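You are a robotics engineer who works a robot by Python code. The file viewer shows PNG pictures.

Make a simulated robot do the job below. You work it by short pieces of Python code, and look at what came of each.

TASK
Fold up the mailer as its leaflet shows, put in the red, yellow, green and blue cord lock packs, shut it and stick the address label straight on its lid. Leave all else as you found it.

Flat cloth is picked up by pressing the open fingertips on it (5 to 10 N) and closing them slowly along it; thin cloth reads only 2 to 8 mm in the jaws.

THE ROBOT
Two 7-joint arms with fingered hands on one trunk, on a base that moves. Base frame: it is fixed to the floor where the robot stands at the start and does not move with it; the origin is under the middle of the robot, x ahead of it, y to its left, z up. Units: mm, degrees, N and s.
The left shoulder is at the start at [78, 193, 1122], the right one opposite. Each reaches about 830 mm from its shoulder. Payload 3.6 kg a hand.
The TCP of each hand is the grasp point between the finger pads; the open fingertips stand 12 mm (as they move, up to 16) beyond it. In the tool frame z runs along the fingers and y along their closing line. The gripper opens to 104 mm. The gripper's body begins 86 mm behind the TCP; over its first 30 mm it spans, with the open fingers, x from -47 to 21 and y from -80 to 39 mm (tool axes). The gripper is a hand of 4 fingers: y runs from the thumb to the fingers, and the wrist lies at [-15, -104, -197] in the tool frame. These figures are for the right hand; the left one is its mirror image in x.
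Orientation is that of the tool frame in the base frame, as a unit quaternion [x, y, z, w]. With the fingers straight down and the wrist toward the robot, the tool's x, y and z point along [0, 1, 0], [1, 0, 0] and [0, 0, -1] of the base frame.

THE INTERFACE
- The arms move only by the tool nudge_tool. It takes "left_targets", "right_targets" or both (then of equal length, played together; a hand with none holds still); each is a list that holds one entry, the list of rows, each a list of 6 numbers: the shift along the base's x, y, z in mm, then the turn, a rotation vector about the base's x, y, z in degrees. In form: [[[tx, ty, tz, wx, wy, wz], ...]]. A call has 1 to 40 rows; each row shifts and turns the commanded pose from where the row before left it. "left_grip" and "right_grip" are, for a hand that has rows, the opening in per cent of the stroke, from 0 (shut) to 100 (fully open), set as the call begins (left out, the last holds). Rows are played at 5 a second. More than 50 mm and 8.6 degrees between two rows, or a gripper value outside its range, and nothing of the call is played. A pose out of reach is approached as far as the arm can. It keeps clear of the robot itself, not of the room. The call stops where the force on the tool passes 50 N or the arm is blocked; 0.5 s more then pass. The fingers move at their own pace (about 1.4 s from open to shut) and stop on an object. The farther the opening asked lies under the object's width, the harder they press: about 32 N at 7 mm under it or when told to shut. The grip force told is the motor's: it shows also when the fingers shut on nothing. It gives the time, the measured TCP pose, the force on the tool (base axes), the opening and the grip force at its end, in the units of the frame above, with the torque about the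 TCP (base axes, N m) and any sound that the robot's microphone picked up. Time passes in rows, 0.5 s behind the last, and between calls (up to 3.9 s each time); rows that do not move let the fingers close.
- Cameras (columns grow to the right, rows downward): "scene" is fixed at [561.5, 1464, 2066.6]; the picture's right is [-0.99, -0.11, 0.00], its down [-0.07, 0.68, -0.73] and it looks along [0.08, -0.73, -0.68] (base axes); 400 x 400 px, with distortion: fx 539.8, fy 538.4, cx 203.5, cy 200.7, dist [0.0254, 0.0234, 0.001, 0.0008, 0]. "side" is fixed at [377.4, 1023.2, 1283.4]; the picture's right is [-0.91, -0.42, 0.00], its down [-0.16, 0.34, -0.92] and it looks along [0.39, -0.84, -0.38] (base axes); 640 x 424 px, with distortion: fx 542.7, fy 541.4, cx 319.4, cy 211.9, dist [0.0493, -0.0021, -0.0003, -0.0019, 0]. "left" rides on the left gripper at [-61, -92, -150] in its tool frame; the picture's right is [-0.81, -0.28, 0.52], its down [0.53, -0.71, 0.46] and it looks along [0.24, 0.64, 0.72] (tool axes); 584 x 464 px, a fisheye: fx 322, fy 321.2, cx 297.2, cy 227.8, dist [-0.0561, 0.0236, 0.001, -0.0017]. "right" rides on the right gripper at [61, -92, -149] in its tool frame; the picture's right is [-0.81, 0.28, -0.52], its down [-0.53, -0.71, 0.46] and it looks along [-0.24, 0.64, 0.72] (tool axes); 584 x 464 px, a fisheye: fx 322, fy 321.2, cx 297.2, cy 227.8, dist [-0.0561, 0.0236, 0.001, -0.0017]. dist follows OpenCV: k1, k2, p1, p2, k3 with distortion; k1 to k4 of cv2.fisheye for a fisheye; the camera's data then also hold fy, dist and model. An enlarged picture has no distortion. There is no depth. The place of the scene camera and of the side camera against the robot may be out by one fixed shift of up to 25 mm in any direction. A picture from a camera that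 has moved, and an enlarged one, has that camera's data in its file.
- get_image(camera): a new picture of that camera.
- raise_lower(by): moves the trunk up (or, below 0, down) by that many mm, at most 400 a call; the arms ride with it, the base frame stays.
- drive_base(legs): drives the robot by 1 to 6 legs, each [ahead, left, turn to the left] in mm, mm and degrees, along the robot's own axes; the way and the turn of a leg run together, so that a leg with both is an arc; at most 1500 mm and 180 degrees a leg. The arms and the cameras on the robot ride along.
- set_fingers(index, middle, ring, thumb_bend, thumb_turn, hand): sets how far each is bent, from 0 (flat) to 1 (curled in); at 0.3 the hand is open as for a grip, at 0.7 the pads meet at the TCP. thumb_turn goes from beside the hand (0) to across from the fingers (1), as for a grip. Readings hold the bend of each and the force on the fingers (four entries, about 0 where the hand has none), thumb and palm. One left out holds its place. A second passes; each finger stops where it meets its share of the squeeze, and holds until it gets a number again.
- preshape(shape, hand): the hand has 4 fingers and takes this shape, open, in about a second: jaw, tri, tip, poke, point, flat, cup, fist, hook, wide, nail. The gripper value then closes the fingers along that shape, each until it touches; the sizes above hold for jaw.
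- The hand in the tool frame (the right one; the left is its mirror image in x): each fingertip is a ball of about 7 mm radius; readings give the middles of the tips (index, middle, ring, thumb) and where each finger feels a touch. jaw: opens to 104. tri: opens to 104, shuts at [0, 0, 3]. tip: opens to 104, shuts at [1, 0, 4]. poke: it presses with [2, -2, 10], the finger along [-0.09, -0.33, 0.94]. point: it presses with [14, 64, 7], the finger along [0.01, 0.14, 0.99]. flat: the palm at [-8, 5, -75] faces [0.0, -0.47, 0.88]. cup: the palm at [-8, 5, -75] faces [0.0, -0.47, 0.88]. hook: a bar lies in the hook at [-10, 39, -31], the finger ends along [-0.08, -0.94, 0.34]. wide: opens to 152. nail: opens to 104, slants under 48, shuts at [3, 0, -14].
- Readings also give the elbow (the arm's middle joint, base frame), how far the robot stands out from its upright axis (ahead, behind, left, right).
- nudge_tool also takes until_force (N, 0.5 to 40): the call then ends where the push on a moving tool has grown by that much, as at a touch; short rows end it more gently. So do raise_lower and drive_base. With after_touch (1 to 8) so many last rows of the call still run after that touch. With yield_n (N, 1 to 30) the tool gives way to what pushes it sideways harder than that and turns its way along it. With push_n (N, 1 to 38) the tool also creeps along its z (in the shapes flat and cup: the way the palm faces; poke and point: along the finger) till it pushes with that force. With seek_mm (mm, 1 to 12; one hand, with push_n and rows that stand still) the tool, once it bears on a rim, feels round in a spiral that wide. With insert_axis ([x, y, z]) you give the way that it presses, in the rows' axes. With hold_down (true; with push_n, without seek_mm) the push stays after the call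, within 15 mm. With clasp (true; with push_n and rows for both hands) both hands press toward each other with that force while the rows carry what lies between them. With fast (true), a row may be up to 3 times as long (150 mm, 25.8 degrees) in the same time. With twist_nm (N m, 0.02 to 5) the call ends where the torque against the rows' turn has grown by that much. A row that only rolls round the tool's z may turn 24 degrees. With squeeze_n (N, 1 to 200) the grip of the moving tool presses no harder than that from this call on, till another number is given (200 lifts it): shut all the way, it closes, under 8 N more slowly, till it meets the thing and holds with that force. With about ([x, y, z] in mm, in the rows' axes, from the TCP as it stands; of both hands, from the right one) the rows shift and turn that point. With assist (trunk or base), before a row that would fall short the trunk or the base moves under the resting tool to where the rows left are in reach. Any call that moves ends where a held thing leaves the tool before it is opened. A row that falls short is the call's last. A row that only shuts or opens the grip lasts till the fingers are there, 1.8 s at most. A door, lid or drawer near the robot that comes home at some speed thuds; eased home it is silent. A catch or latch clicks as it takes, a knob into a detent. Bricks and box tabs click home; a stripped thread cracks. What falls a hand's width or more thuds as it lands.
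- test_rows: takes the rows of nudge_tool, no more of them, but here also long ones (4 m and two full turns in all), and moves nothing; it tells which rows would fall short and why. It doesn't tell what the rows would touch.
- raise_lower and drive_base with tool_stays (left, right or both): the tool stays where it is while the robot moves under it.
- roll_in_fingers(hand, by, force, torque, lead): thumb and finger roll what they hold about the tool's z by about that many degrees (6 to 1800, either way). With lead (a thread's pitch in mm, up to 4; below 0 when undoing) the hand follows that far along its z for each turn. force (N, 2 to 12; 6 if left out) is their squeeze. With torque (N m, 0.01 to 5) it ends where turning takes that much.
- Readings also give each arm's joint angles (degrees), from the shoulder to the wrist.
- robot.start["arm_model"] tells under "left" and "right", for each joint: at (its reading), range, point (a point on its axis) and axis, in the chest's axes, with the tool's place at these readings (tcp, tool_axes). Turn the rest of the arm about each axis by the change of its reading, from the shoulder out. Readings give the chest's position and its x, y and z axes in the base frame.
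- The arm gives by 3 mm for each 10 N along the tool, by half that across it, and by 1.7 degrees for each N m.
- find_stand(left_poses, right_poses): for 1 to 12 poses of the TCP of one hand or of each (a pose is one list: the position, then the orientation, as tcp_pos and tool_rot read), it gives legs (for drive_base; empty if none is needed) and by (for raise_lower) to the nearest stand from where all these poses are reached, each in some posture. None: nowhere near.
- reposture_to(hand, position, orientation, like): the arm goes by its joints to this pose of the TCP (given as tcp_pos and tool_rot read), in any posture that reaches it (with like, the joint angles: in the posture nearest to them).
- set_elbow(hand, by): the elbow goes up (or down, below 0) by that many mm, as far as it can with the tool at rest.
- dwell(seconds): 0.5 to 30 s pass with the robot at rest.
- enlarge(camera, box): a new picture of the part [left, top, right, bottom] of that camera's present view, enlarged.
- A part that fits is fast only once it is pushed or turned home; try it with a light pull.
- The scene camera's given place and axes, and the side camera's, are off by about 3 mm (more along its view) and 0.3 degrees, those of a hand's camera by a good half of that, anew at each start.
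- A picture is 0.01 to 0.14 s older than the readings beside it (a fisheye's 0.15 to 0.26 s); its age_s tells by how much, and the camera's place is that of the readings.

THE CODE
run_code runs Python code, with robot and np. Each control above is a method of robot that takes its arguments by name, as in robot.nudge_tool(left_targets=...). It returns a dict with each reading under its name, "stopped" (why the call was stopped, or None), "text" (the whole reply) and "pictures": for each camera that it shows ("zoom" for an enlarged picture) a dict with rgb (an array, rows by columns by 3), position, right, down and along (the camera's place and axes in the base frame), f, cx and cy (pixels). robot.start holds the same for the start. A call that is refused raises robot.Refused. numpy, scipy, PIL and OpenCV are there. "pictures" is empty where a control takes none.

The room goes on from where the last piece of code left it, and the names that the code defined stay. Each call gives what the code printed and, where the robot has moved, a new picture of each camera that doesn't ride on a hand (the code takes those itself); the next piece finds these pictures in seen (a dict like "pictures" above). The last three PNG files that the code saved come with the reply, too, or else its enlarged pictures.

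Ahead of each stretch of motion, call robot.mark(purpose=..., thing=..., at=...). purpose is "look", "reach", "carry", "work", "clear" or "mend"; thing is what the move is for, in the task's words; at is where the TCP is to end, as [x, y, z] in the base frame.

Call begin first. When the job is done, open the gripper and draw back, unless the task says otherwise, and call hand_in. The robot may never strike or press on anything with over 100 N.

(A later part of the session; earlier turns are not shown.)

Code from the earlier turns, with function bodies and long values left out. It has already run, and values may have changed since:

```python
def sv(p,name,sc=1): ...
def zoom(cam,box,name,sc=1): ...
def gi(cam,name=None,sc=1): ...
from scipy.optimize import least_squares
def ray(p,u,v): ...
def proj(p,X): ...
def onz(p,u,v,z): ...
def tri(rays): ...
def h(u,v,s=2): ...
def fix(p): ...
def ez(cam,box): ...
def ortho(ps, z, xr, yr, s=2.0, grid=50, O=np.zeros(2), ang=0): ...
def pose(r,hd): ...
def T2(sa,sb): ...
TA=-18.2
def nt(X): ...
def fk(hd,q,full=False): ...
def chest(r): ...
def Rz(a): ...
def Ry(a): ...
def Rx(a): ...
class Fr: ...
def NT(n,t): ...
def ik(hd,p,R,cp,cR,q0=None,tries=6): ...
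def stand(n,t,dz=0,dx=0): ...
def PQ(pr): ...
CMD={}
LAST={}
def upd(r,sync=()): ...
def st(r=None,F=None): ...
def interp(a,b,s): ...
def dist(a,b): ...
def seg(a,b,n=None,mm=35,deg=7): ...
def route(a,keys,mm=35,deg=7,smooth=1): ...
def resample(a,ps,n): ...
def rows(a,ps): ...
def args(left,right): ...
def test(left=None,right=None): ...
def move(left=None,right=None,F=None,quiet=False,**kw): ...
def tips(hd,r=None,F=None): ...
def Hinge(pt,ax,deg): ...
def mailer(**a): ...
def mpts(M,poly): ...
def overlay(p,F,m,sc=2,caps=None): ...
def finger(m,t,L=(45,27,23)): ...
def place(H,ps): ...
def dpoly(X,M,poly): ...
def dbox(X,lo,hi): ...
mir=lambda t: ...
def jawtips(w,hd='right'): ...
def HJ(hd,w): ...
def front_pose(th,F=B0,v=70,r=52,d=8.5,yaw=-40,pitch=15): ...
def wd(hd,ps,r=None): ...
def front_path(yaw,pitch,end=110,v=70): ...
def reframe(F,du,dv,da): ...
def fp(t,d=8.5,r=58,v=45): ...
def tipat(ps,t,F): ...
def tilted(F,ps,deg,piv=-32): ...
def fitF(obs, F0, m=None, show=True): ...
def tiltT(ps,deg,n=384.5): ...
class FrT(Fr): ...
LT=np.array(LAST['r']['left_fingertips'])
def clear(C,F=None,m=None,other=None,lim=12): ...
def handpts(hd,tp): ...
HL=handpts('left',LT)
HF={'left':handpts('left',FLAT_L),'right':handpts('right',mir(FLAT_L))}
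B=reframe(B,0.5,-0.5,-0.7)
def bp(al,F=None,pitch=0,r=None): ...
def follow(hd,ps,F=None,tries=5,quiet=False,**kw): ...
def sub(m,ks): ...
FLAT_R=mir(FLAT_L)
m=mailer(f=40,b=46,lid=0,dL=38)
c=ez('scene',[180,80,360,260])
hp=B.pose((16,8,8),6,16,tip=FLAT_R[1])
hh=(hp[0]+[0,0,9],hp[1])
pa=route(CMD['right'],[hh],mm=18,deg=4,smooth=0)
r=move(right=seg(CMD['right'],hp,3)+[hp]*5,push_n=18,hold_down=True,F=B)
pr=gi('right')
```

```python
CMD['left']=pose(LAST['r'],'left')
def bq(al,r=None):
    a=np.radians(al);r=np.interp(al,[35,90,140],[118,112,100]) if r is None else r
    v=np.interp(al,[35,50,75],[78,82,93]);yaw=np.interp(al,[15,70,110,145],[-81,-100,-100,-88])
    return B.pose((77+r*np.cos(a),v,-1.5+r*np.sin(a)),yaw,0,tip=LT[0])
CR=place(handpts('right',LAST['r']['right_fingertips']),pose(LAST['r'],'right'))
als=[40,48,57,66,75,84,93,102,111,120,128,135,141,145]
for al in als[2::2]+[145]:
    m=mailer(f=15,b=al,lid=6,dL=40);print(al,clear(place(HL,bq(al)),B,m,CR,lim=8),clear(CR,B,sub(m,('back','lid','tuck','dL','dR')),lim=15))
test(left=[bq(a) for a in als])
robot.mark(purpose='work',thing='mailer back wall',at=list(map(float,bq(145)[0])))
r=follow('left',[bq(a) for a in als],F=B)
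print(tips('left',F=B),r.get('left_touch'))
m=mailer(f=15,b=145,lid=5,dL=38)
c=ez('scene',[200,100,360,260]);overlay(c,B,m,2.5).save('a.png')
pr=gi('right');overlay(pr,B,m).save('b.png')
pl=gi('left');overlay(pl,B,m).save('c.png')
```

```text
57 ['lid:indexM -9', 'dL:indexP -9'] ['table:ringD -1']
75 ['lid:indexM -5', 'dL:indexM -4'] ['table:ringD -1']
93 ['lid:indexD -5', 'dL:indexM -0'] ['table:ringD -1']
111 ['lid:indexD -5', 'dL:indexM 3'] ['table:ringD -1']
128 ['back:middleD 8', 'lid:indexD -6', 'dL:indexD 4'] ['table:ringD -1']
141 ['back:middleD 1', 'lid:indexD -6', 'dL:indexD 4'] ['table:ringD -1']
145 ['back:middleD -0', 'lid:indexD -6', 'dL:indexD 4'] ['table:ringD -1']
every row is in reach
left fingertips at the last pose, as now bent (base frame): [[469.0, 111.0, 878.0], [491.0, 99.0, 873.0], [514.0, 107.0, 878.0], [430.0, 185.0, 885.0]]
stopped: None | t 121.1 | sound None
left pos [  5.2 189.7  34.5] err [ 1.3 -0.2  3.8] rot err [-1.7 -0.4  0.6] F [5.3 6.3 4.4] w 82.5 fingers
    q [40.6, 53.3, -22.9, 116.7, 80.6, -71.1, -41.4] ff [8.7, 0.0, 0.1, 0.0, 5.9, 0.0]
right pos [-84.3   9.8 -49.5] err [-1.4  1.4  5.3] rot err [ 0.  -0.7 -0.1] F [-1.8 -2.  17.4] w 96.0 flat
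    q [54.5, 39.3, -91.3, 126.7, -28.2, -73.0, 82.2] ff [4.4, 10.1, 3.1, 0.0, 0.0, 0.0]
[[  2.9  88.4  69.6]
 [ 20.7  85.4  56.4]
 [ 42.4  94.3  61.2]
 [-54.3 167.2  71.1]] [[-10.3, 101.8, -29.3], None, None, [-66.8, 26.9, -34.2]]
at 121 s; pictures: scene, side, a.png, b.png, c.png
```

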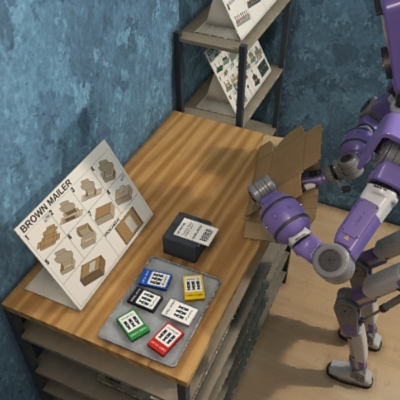

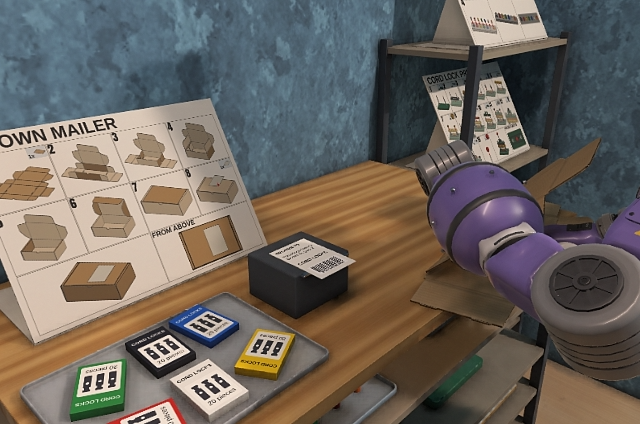

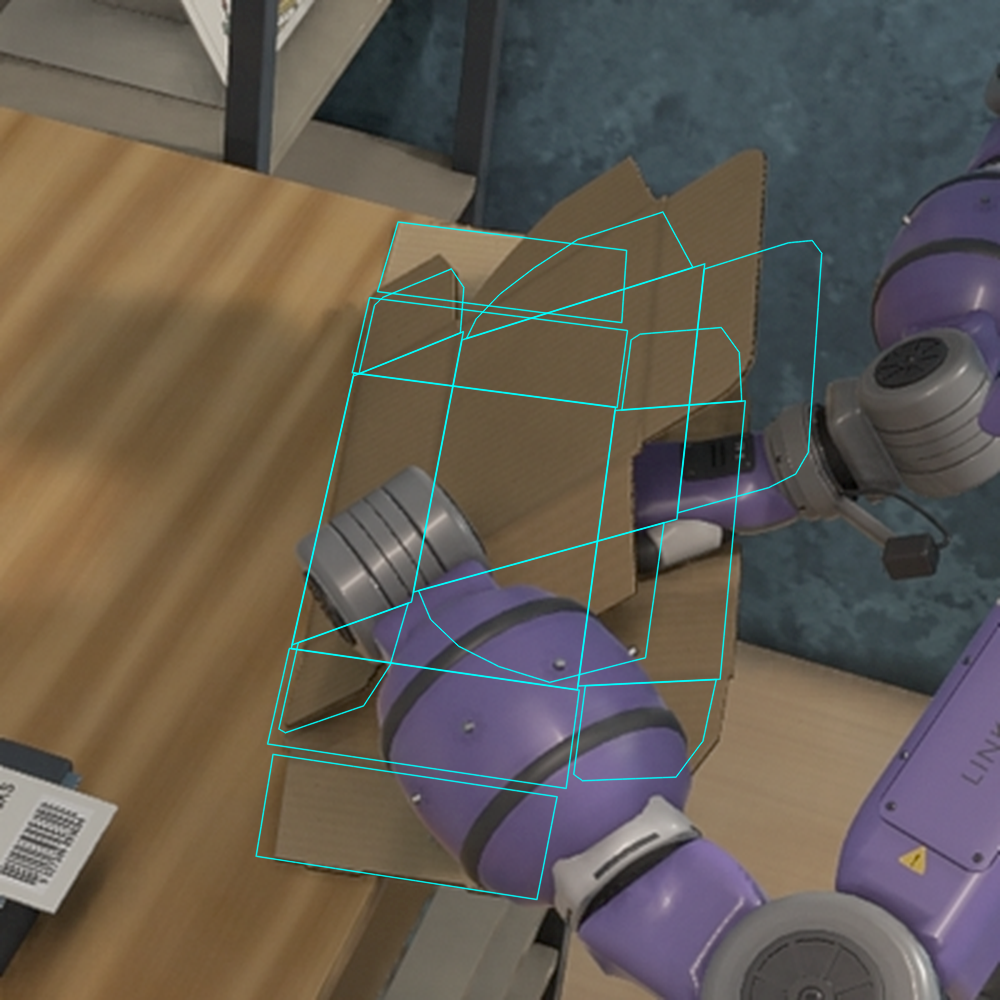

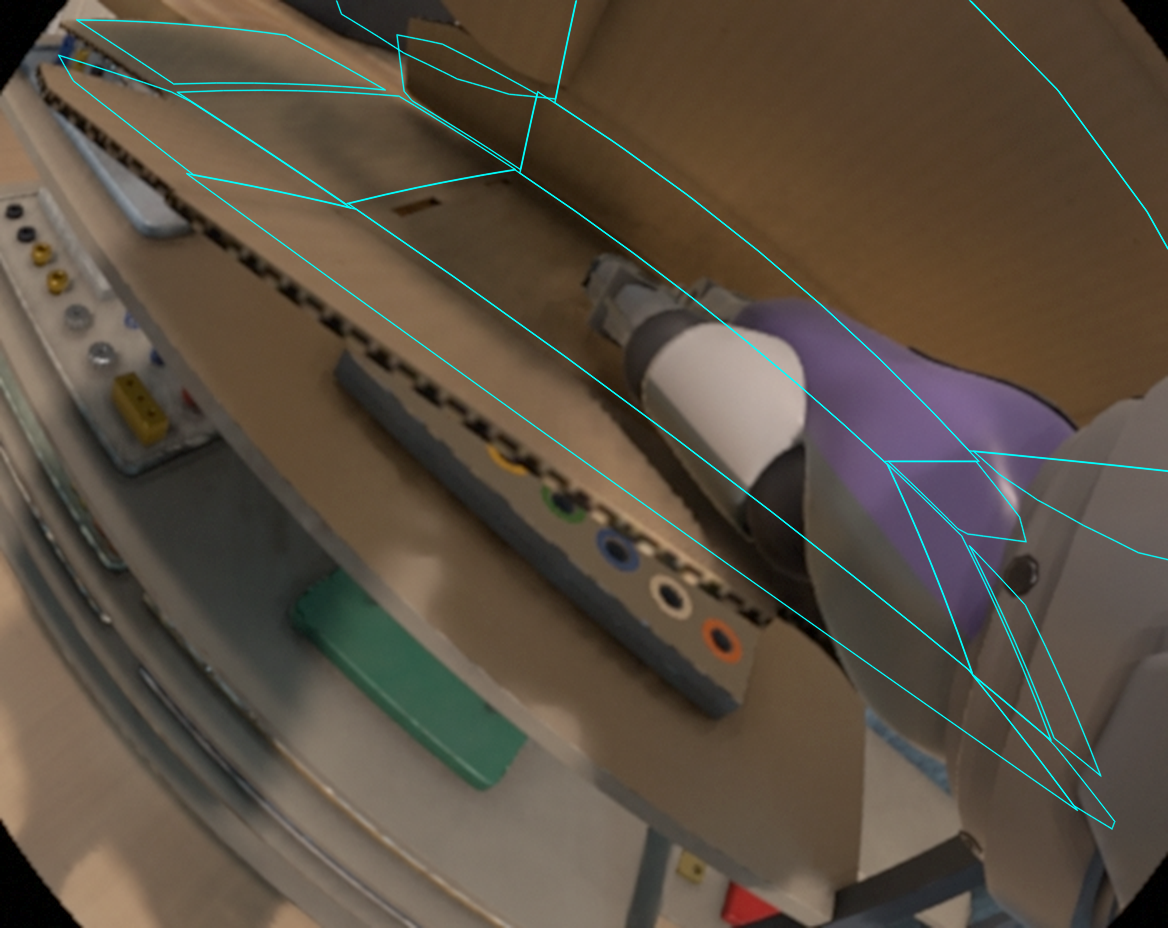

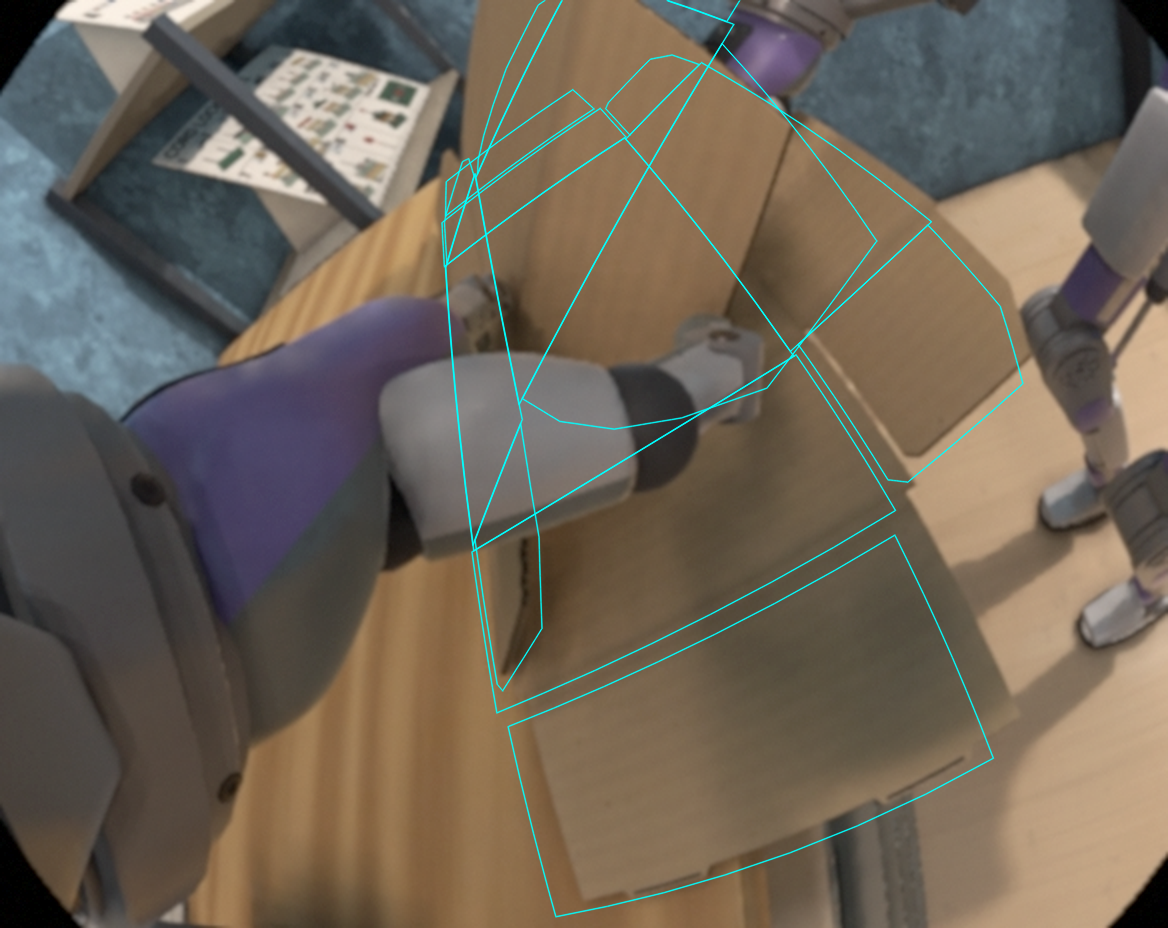

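```python
def fitM(obs,F0,ang,free,fixF=False):
    # obs: (picture,u,v,scale,panel,(pu,pv))
    def build(x):
        F=F0 if fixF else Fr(x[:2],x[2],F0.o[2]);a=dict(ang);a.update(zip(free,x[3:]));return F,a
    def f(x):
        F,a=build(x);m=mailer(**a);out=[]
        for p,u,v,s,k,X in obs:
            o,d=ray(p,*h(u,v,s));W=F.P(mpts(m[k][0],[X])[0])-o;out+=list(W-d*(W@d))
        return np.r_[out,1e-3*(x-x0)]
    x0=np.r_[F0.o[:2],F0.a,[ang.get(k,0) for k in free]];r=least_squares(f,x0);F,a=build(r.x)
    print('frame n,t',nt(F.o)[:2],'ang',round(F.a-TA,1),{k:round(float(v),1) for k,v in a.items()},'res',np.linalg.norm(r.fun[:3*len(obs)].reshape(-1,3),axis=1))
    return F,a
obs=[(pl,583,898,2,'iL',(71,278)),(pl,1020,713,2,'iL',(-71,278)),(c,275,862,2.5,'iL',(71,278)),(pr,416,207,2,'base',(-40.5,115)),
     (c,631,156,2.5,'dR',(271,-177)),(c,660,200,2.5,'lid',(301,-111)),(c,635,452,2.5,'lid',(301,111)),(c,635,592,2.5,'dL',(271,177)),(c,442,256,2.5,'ebR',(134,-192)),(pl,790,115,2,'dL',(271,177))]
B,A=fitM(obs,B,dict(f=15,b=135,lid=3,dL=40),['b','lid','dL'])
overlay(c,B,mailer(**A),2.5).save('a.png');overlay(pl,B,mailer(**A)).save('b.png')
print(tips('left',F=B),LAST['r']['left_fingertips'])
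```

```text
frame n,t [432.  158.3] ang 13.6 {'f': 15.0, 'b': 137.2, 'lid': -2.1, 'dL': 36.4} res [3.5 2.8 2.6 2.5 2.5 2.9 3.6 0.8 1.6 3.4]
[[  9.6  90.9  69.6]
 [ 27.3  87.5  56.4]
 [ 49.2  95.9  61.2]
 [-45.8 171.1  71.1]] [[-6.7, 102.1, -32.1], [10.8, 105.5, -18.7], [33.0, 97.8, -23.5], [-60.2, 20.8, -36.5]]
at 121 s; pictures: a.png, b.png
```

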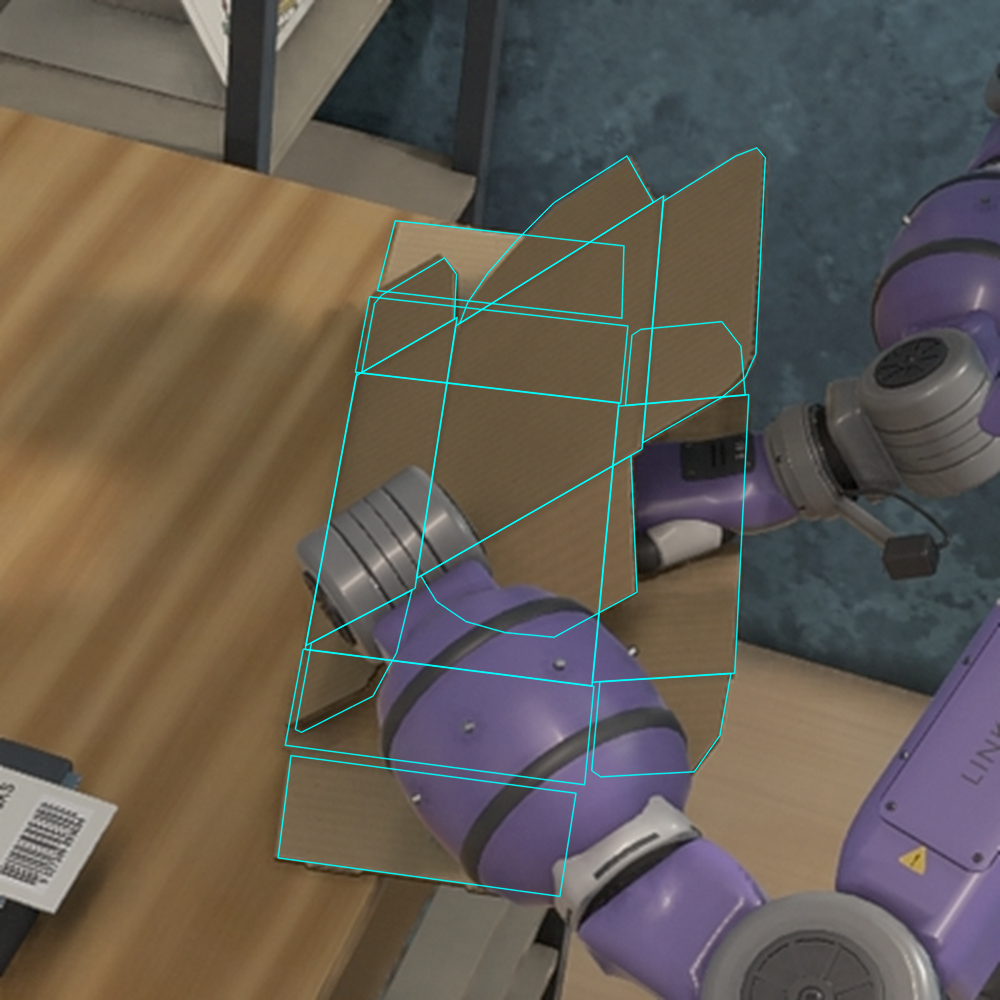

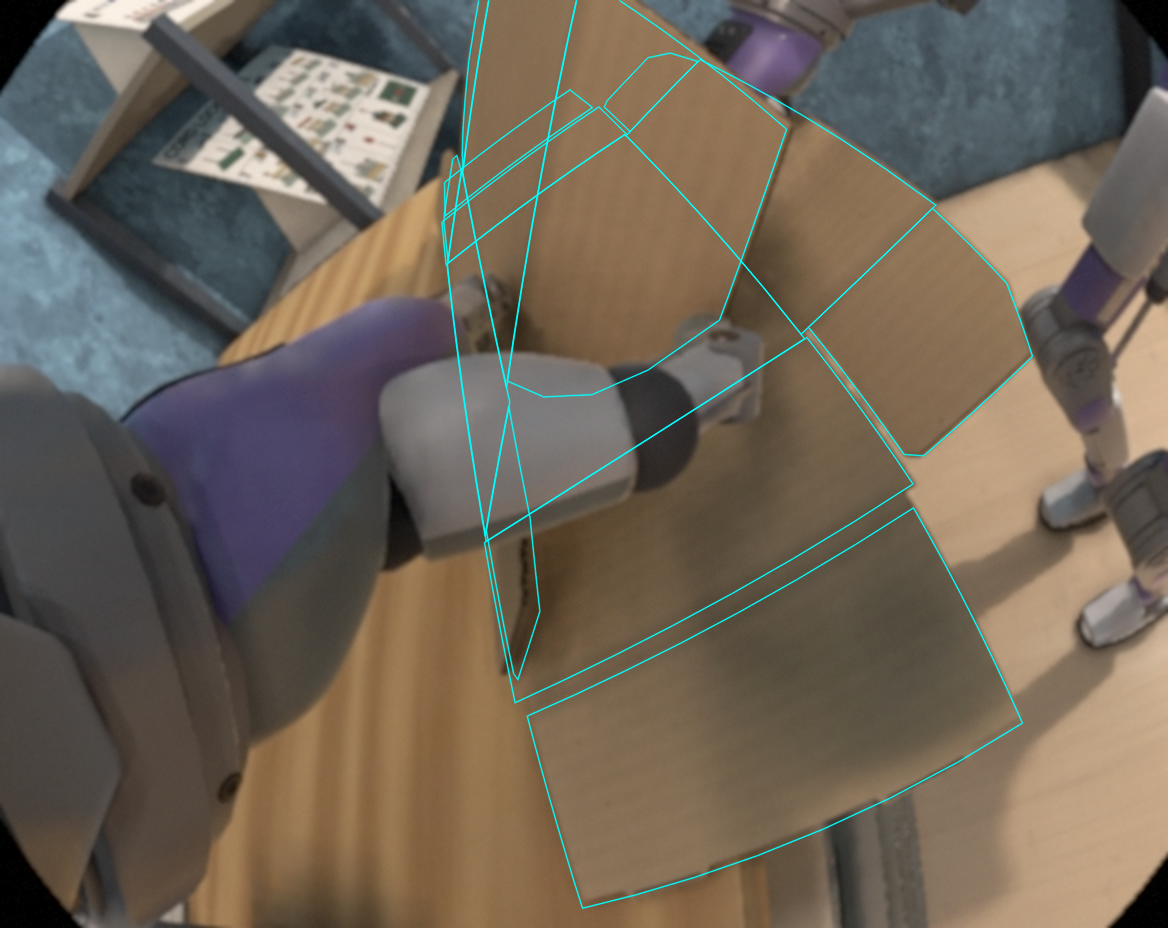

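```python
c=CMD['left'];t0=tipat(c,LT[0],B);print(t0)
tg=B.pose((t0[0]+1,t0[1]+4,t0[2]+1),-100,0,tip=LT[0])
r=follow('left',seg(c,tg,4),F=B)
print(tips('left',F=B),r.get('left_touch'),r['left_fingertips'])
r=robot.dwell(seconds=1.5);upd(r);print(r['left_contact_force'],r['left_finger forces'])
m=mailer(f=15,b=143,lid=2,dL=38)
c=ez('scene',[200,100,360,260]);overlay(c,B,m,2.5).save('a.png')
pl=gi('left');overlay(pl,B,m).save('c.png')
```

```text
[ 1.9 95.7 55.9]
resume after: stopped in row 4 (left hand): the held thing left the tool; 
stopped: None | t 123.6 | sound None
left pos [ 31.7 193.   32.4] err [0.2 0.4 0.7] rot err [-0.5 -0.1  0. ] F [ 3.  -2.1  4.5] w 74.4 fingers
    q [49.2, 49.7, -27.2, 107.9, 85.4, -79.6, -53.9] ff [5.2, 0.4, 0.1, 0.0, 0.1, 0.1]
right pos [-80.2  12.7 -50.8] err [-2.2 -0.3  4. ] rot err [-0.1 -0.7 -0. ] F [-1.4 -1.5 18.4] w 96.0 flat
    q [54.3, 39.2, -91.3, 126.4, -28.6, -72.8, 82.3] ff [3.0, 12.2, 2.8, 0.1, 0.1, 0.0]
[[  5.5  94.9  65.5]
 [ 24.4  86.7  53.5]
 [ 47.3  91.1  56.7]
 [-30.5 176.5  72.2]] [[-11.9, 102.2, -27.3], [7.4, 106.9, -15.1], None, None] [[-8.8, 101.4, -32.3], [11.2, 106.1, -20.3], [33.0, 97.8, -23.5], [-58.3, 27.3, -39.8]]
[2.6, -2.6, 6.4] [5.1, 0.4, 0.0, 0.0, 0.0, 0.0]
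at 125 s; pictures: scene, side, a.png, c.png
```

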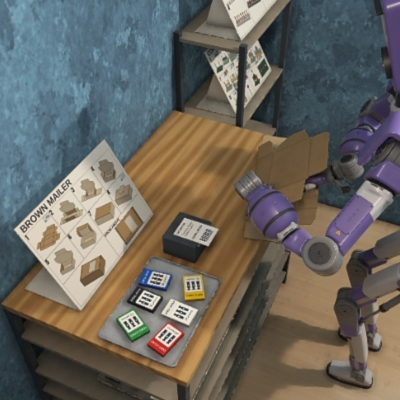

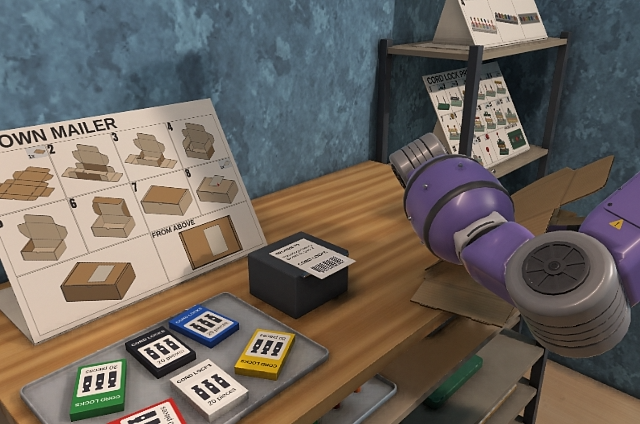

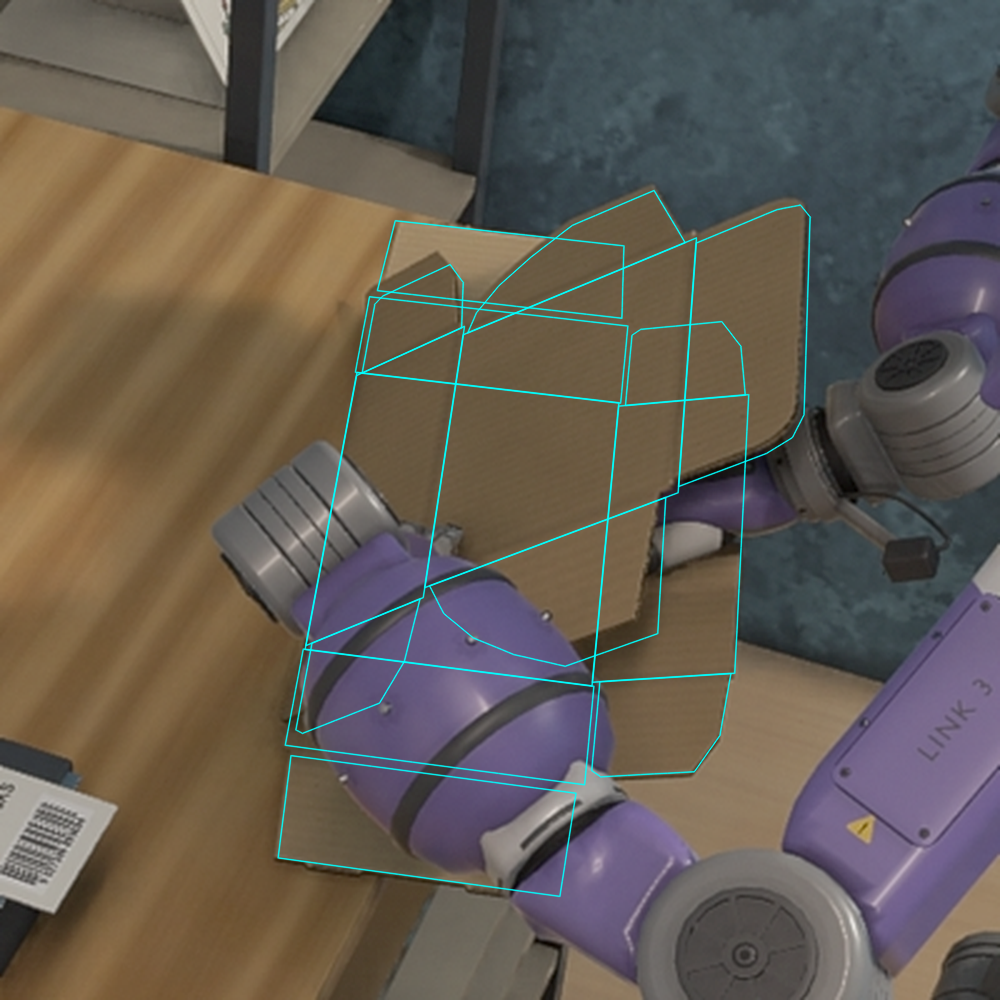

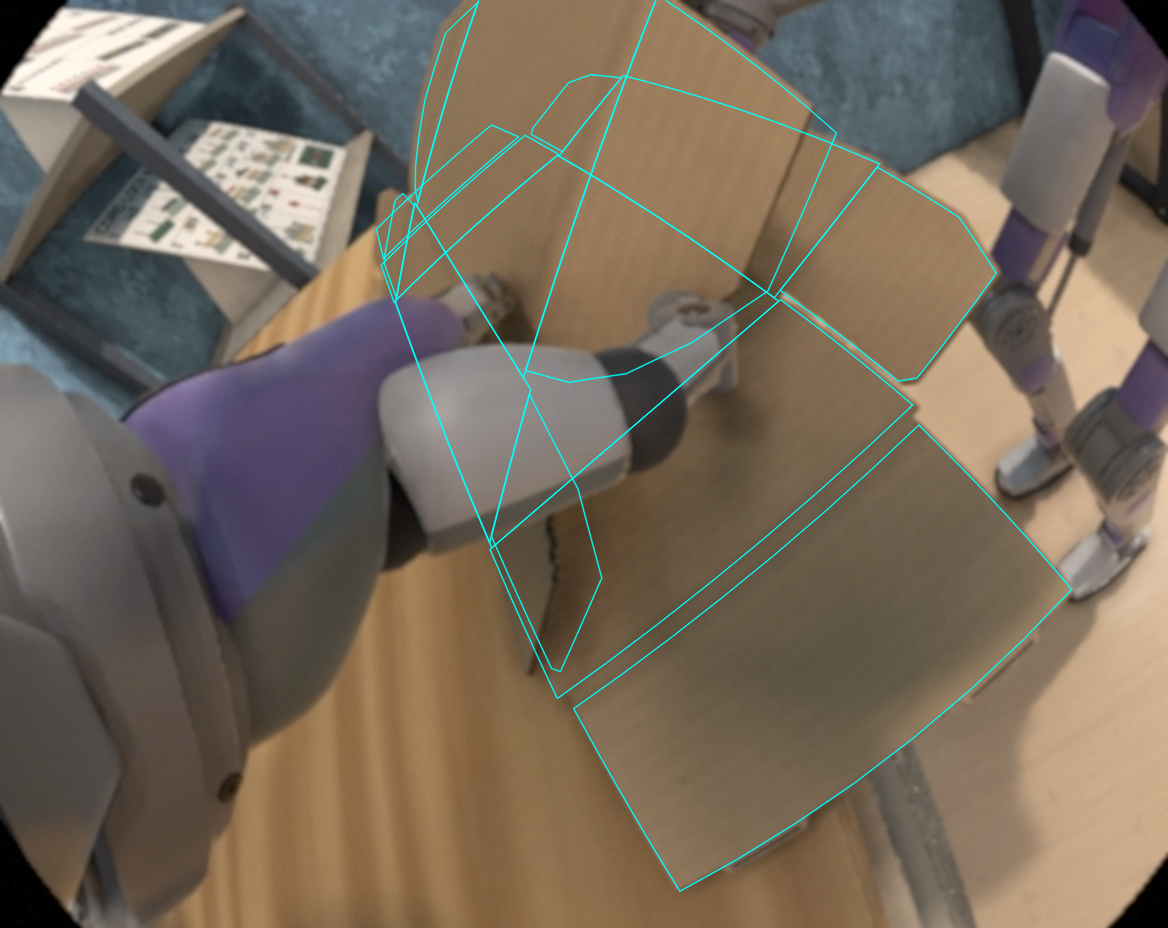

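```python
def bq2(al):
    a=np.radians(al);r=np.interp(al,[60,140],[108,97])
    return B.pose((77+r*np.cos(a),np.interp(al,[60,120],[94,99]),-1.5+r*np.sin(a)),-101,0,tip=LT[0])
robot.mark(purpose='clear',thing='mailer back wall',at=list(map(float,bq2(65)[0])))
r=follow('left',[bq2(a) for a in(136,126,115,104,93,83,74,66)],F=B)
print(tips('left',F=B),r.get('left_touch'))
m=mailer(f=15,b=78,lid=0,dL=30)
c=ez('scene',[180,80,360,260]);overlay(c,B,m,2.5).save('a.png')
pr=gi('right');overlay(pr,B,m).save('b.png')
```

```text
stopped: None | t 127.9 | sound None
left pos [151.1 190.8  67.2] err [ 0.5  4.  -4. ] rot err [ 0.7 -0.2 -0.8] F [-0.2 -0.5 -0.7] w 69.6 fingers
    q [73.1, 37.6, -32.5, 76.1, 84.6, -91.4, -66.9] ff [0.0, 0.0, 0.0, 0.0, 0.0, 0.1]
right pos [-79.6  12.9 -50.8] err [-1.6 -0.1  4. ] rot err [-0.  -0.8 -0. ] F [ 0.1 -1.6 17.7] w 96.0 flat
    q [54.4, 39.1, -91.3, 126.4, -28.6, -72.8, 82.3] ff [2.9, 12.5, 2.9, 0.1, 0.0, 0.0]
[[119.5  98.4  91.5]
 [139.5  84.7  84.3]
 [163.3  88.   89.5]
 [ 88.4 175.5 106.6]] None
at 128 s; pictures: scene, side, a.png, b.png
```

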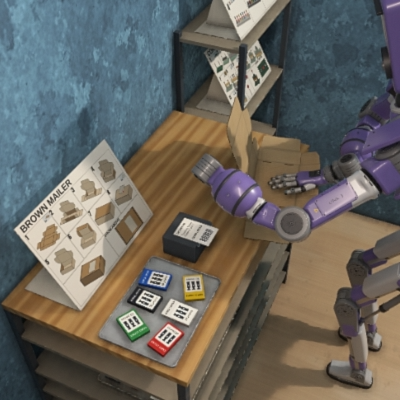

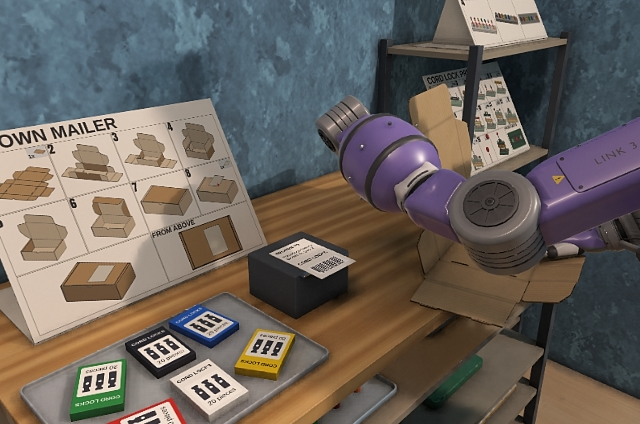

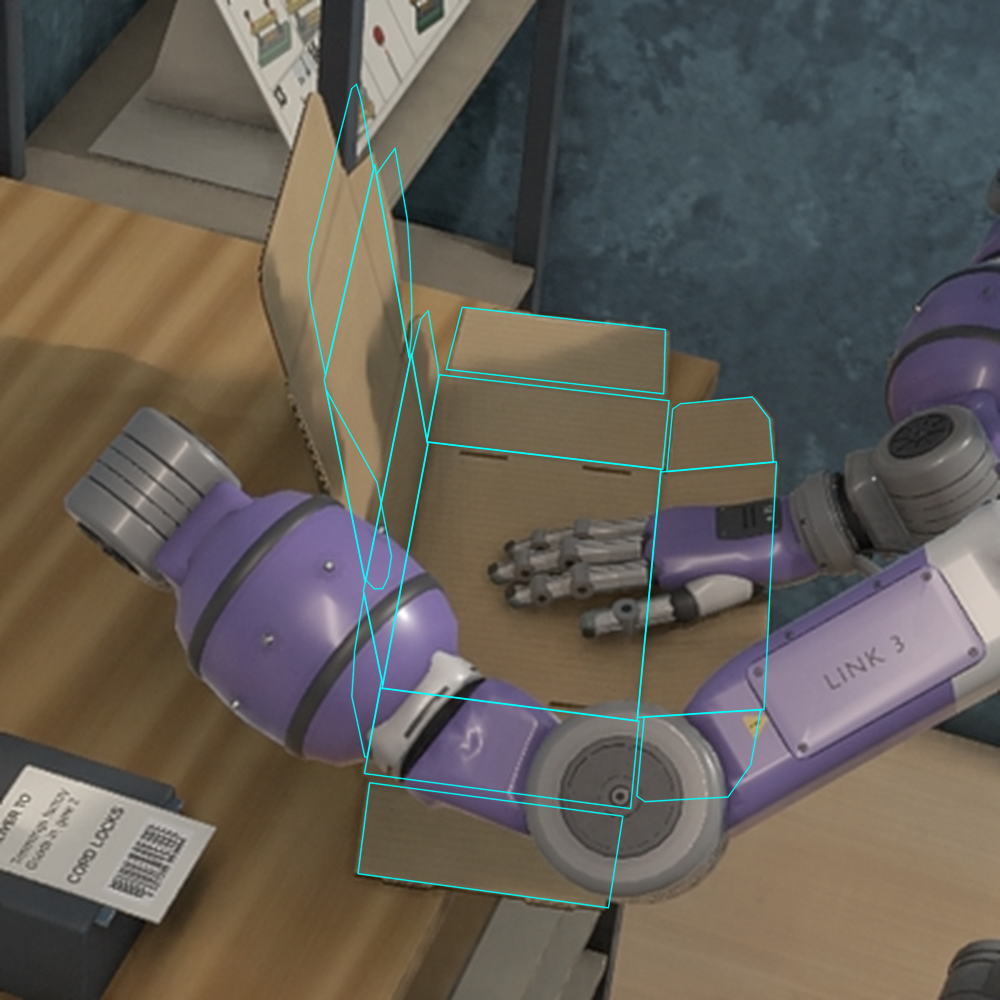

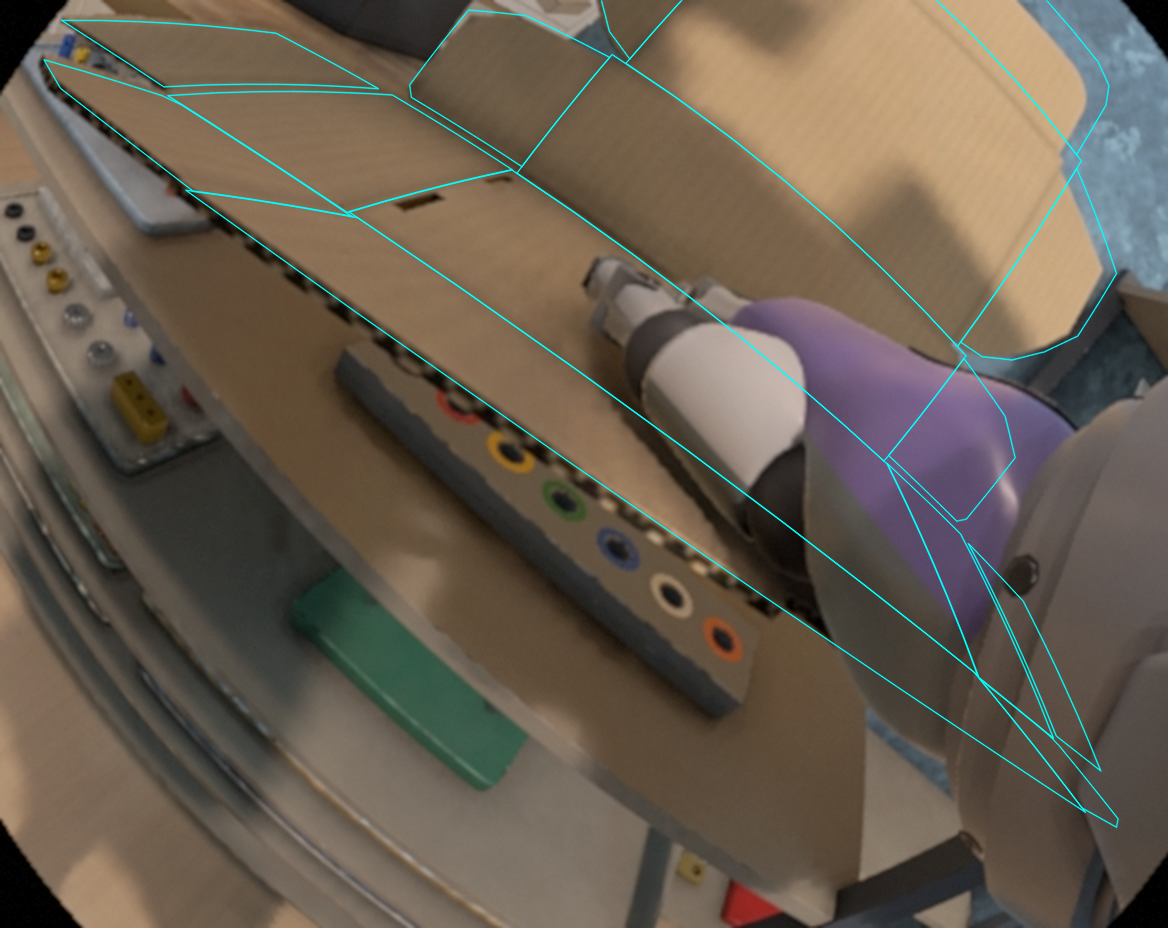

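```python
CMD['left']=pose(LAST['r'],'left')
def bq3(al):
    a=np.radians(al);r=np.interp(al,[60,140],[108,97])
    return B.pose((77+r*np.cos(a),np.interp(al,[60,120],[97,99]),-1.5+r*np.sin(a)),-101,0,np.interp(al,[80,140],[0,-14]),tip=LT[0])
CR=place(handpts('right',LAST['r']['right_fingertips']),pose(LAST['r'],'right'))
for al in(100,130,150,156):
    m=mailer(f=15,b=al-3,lid=2,dL=28);p=bq3(al);print(al,[tipat(p,t,B) for t in LT],clear(place(HL,p),B,m,CR,lim=8),clear(CR,B,sub(m,('back','lid','tuck','dL','dR')),lim=15))
als=[74,84,95,106,117,128,138,146,152,156]
test(left=[bq3(a) for a in als])
```

```text
100 [array([59.2, 98.3, 99.4]), array([79. , 84.6, 91.2]), array([103. ,  88.4,  94.1]), array([ 33.6, 178.1, 104.7])] ['lid:indexD -9', 'dL:indexD -7'] ['table:middleD 0']
130 [array([13.8, 99. , 73.9]), array([32.4, 85.5, 63. ]), array([56.6, 89.2, 63.1]), array([-10.9, 178.6,  84. ])] ['back:middleD -4', 'lid:indexD -8', 'dL:indexD -4'] ['table:middleD 0']
150 [array([-7., 99., 47.]), array([11.2, 85.6, 35.3]), array([35.4, 89.3, 34.4]), array([-31.2, 178.5,  58.8])] ['back:middleD -7', 'lid:indexD -8', 'dL:indexD -3'] ['table:middleD 0']
156 [array([-11.6,  99. ,  38. ]), array([ 6.5, 85.6, 26.3]), array([30.8, 89.3, 25.4]), array([-35.8, 178.5,  49.7])] ['back:middleD -8', 'lid:middleD -8', 'dL:indexD -3'] ['table:middleD 0', 'back:middleM 13', 'lid:middleP 11', 'tuck:wrist 4']
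every row is in reach
left fingertips at the last pose, as now bent (base frame): [[457.0, 112.0, 864.0], [475.0, 98.0, 852.0], [499.0, 100.0, 852.0], [436.0, 190.0, 889.0]]
at 128 s; pictures: scene, side
```

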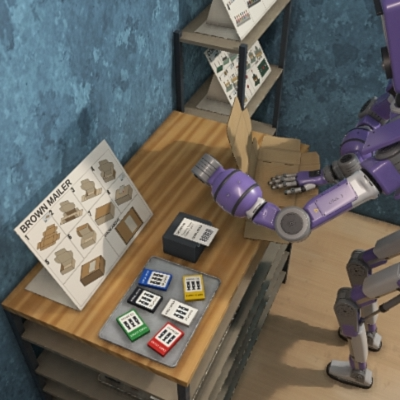

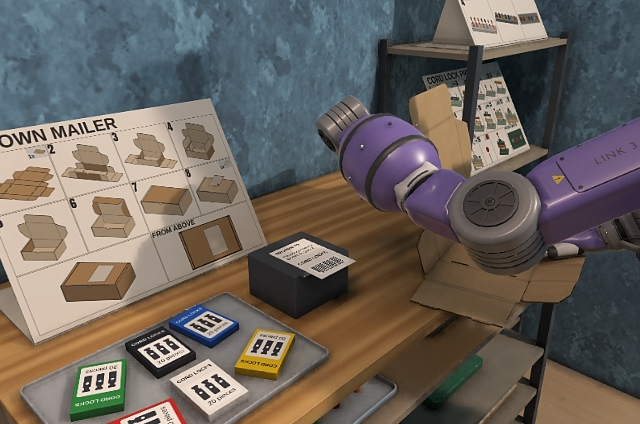

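```python
als=[74,84,95,106,117,128,137,144,150,154]
robot.mark(purpose='work',thing='mailer back wall',at=list(map(float,bq3(154)[0])))
r=follow('left',[bq3(a) for a in als],F=B)
print(tips('left',F=B),r.get('left_touch'))
m=mailer(f=15,b=152,lid=2,dL=28)
c=ez('scene',[200,100,360,260]);overlay(c,B,m,2.5).save('a.png')
pl=gi('left');overlay(pl,B,m).save('b.png')
pr=gi('right');overlay(pr,B,m).save('c.png')
```

```text
stopped: None | t 130.4 | sound None
left pos [ 17.1 190.6  20.5] err [ 3.1 -2.2  6.9] rot err [-2.9  0.3  1.5] F [ 5.8  5.4 12.6] w 72.4 fingers
    q [52.8, 44.9, -29.1, 97.4, 91.7, -88.0, -52.6] ff [8.9, 5.9, 0.0, 0.0, 0.5, 0.0]
right pos [-79.7  13.2 -50.2] err [-1.7  0.2  4.6] rot err [ 0.1 -1.1  0. ] F [-1.5 -1.6 19.9] w 0.0 flat
    q [54.2, 39.2, -91.3, 126.4, -29.0, -72.7, 82.5] ff [4.8, 12.3, 2.3, 0.1, 0.0, 0.1]
[[ -1.   95.   54.3]
 [ 15.8  81.2  45.1]
 [ 38.2  88.8  40.5]
 [-34.2 174.5  71.9]] [[-10.1, 99.3, -23.4], [11.5, 108.0, -18.3], None, [-56.6, 29.6, -45.0]]
at 130 s; pictures: scene, side, a.png, b.png, c.png
```

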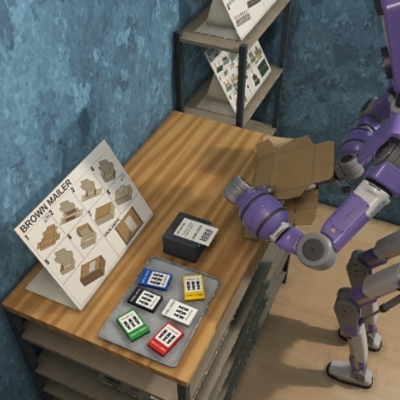

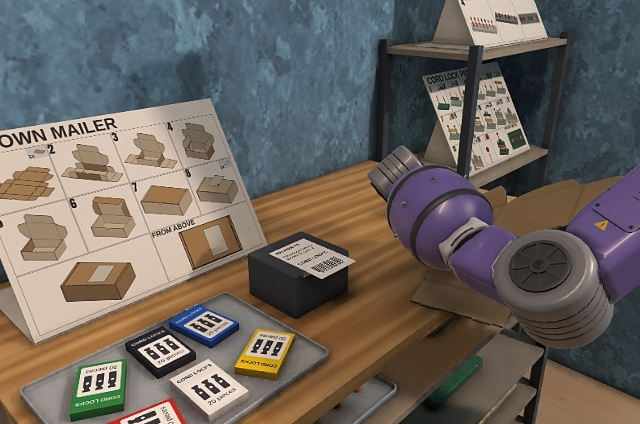

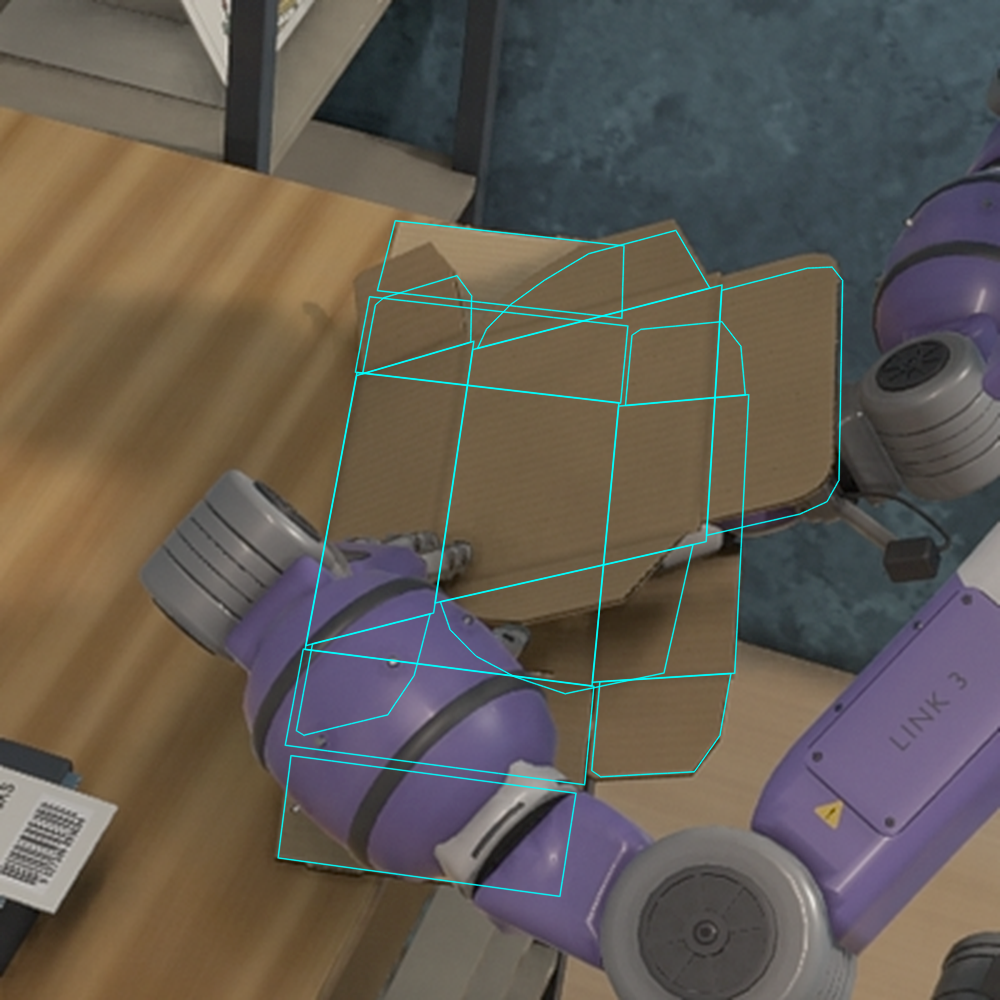

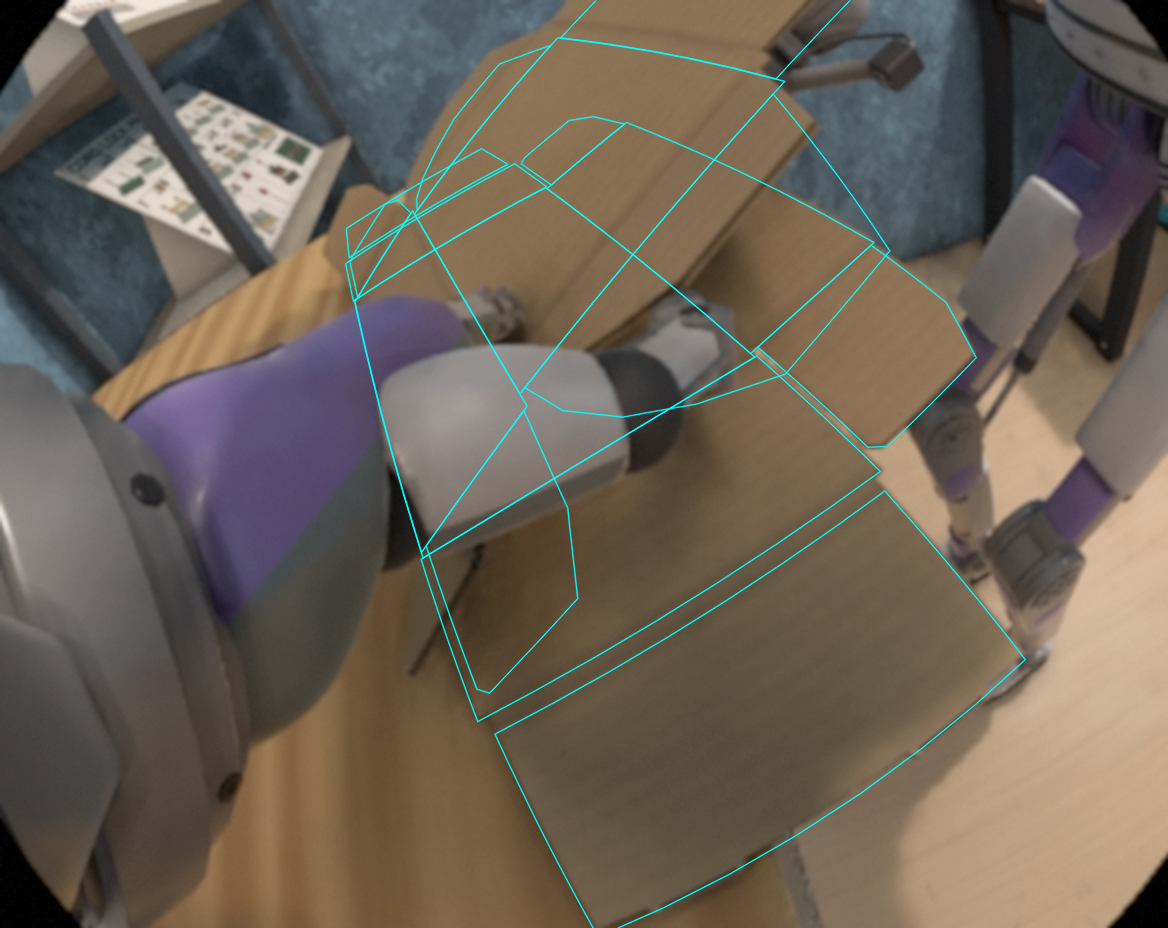

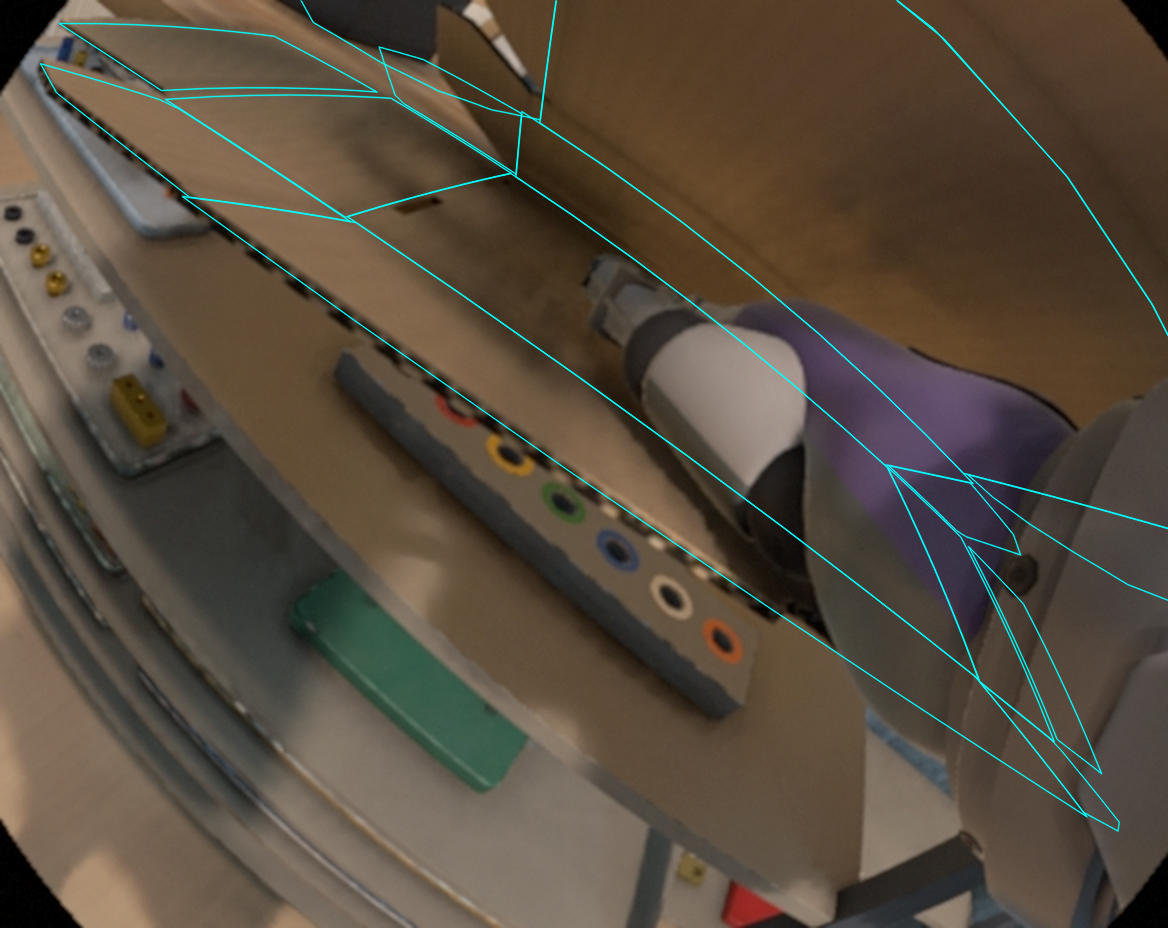

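```python
robot.mark(purpose='clear',thing='mailer back wall',at=list(map(float,bq3(68)[0])))
r=follow('left',[bq3(a) for a in(148,139,128,117,106,95,85,76,69)],F=B)
print(tips('left',F=B),r.get('left_touch'))
m=mailer(f=15,b=80,lid=0,dL=35)
c=ez('scene',[180,80,360,260]);overlay(c,B,m,2.5).save('a.png')
pr=gi('right');overlay(pr,B,m).save('b.png')
pl=gi('left');overlay(pl,B,m).save('c.png')
```

```text
resume after: stopped in row 6 (left hand): the held thing left the tool; 
stopped: None | t 133.5 | sound None
left pos [145.1 189.2  72. ] err [-0.5 -0.3 -1. ] rot err [-0.2  0.3 -0.1] F [-0.4 -0.2 -0.7] w 66.6 fingers
    q [71.6, 38.2, -30.8, 78.5, 85.0, -91.7, -65.3] ff [0.0, 0.0, 0.0, 0.1, 0.1, 0.0]
right pos [-79.   13.7 -51.8] err [-1.   0.7  3. ] rot err [-0.  -0.8 -0. ] F [ 0.3 -2.  18.9] w 0.0 flat
    q [54.4, 39.1, -91.3, 126.5, -28.7, -72.9, 82.2] ff [2.2, 13.6, 2.7, 0.0, 0.0, 0.1]
[[116.1  99.7  92.9]
 [135.8  84.2  89. ]
 [158.8  87.   95.8]
 [ 87.8 174.8 105.5]] None
at 133 s; pictures: scene, side, a.png, b.png, c.png
```

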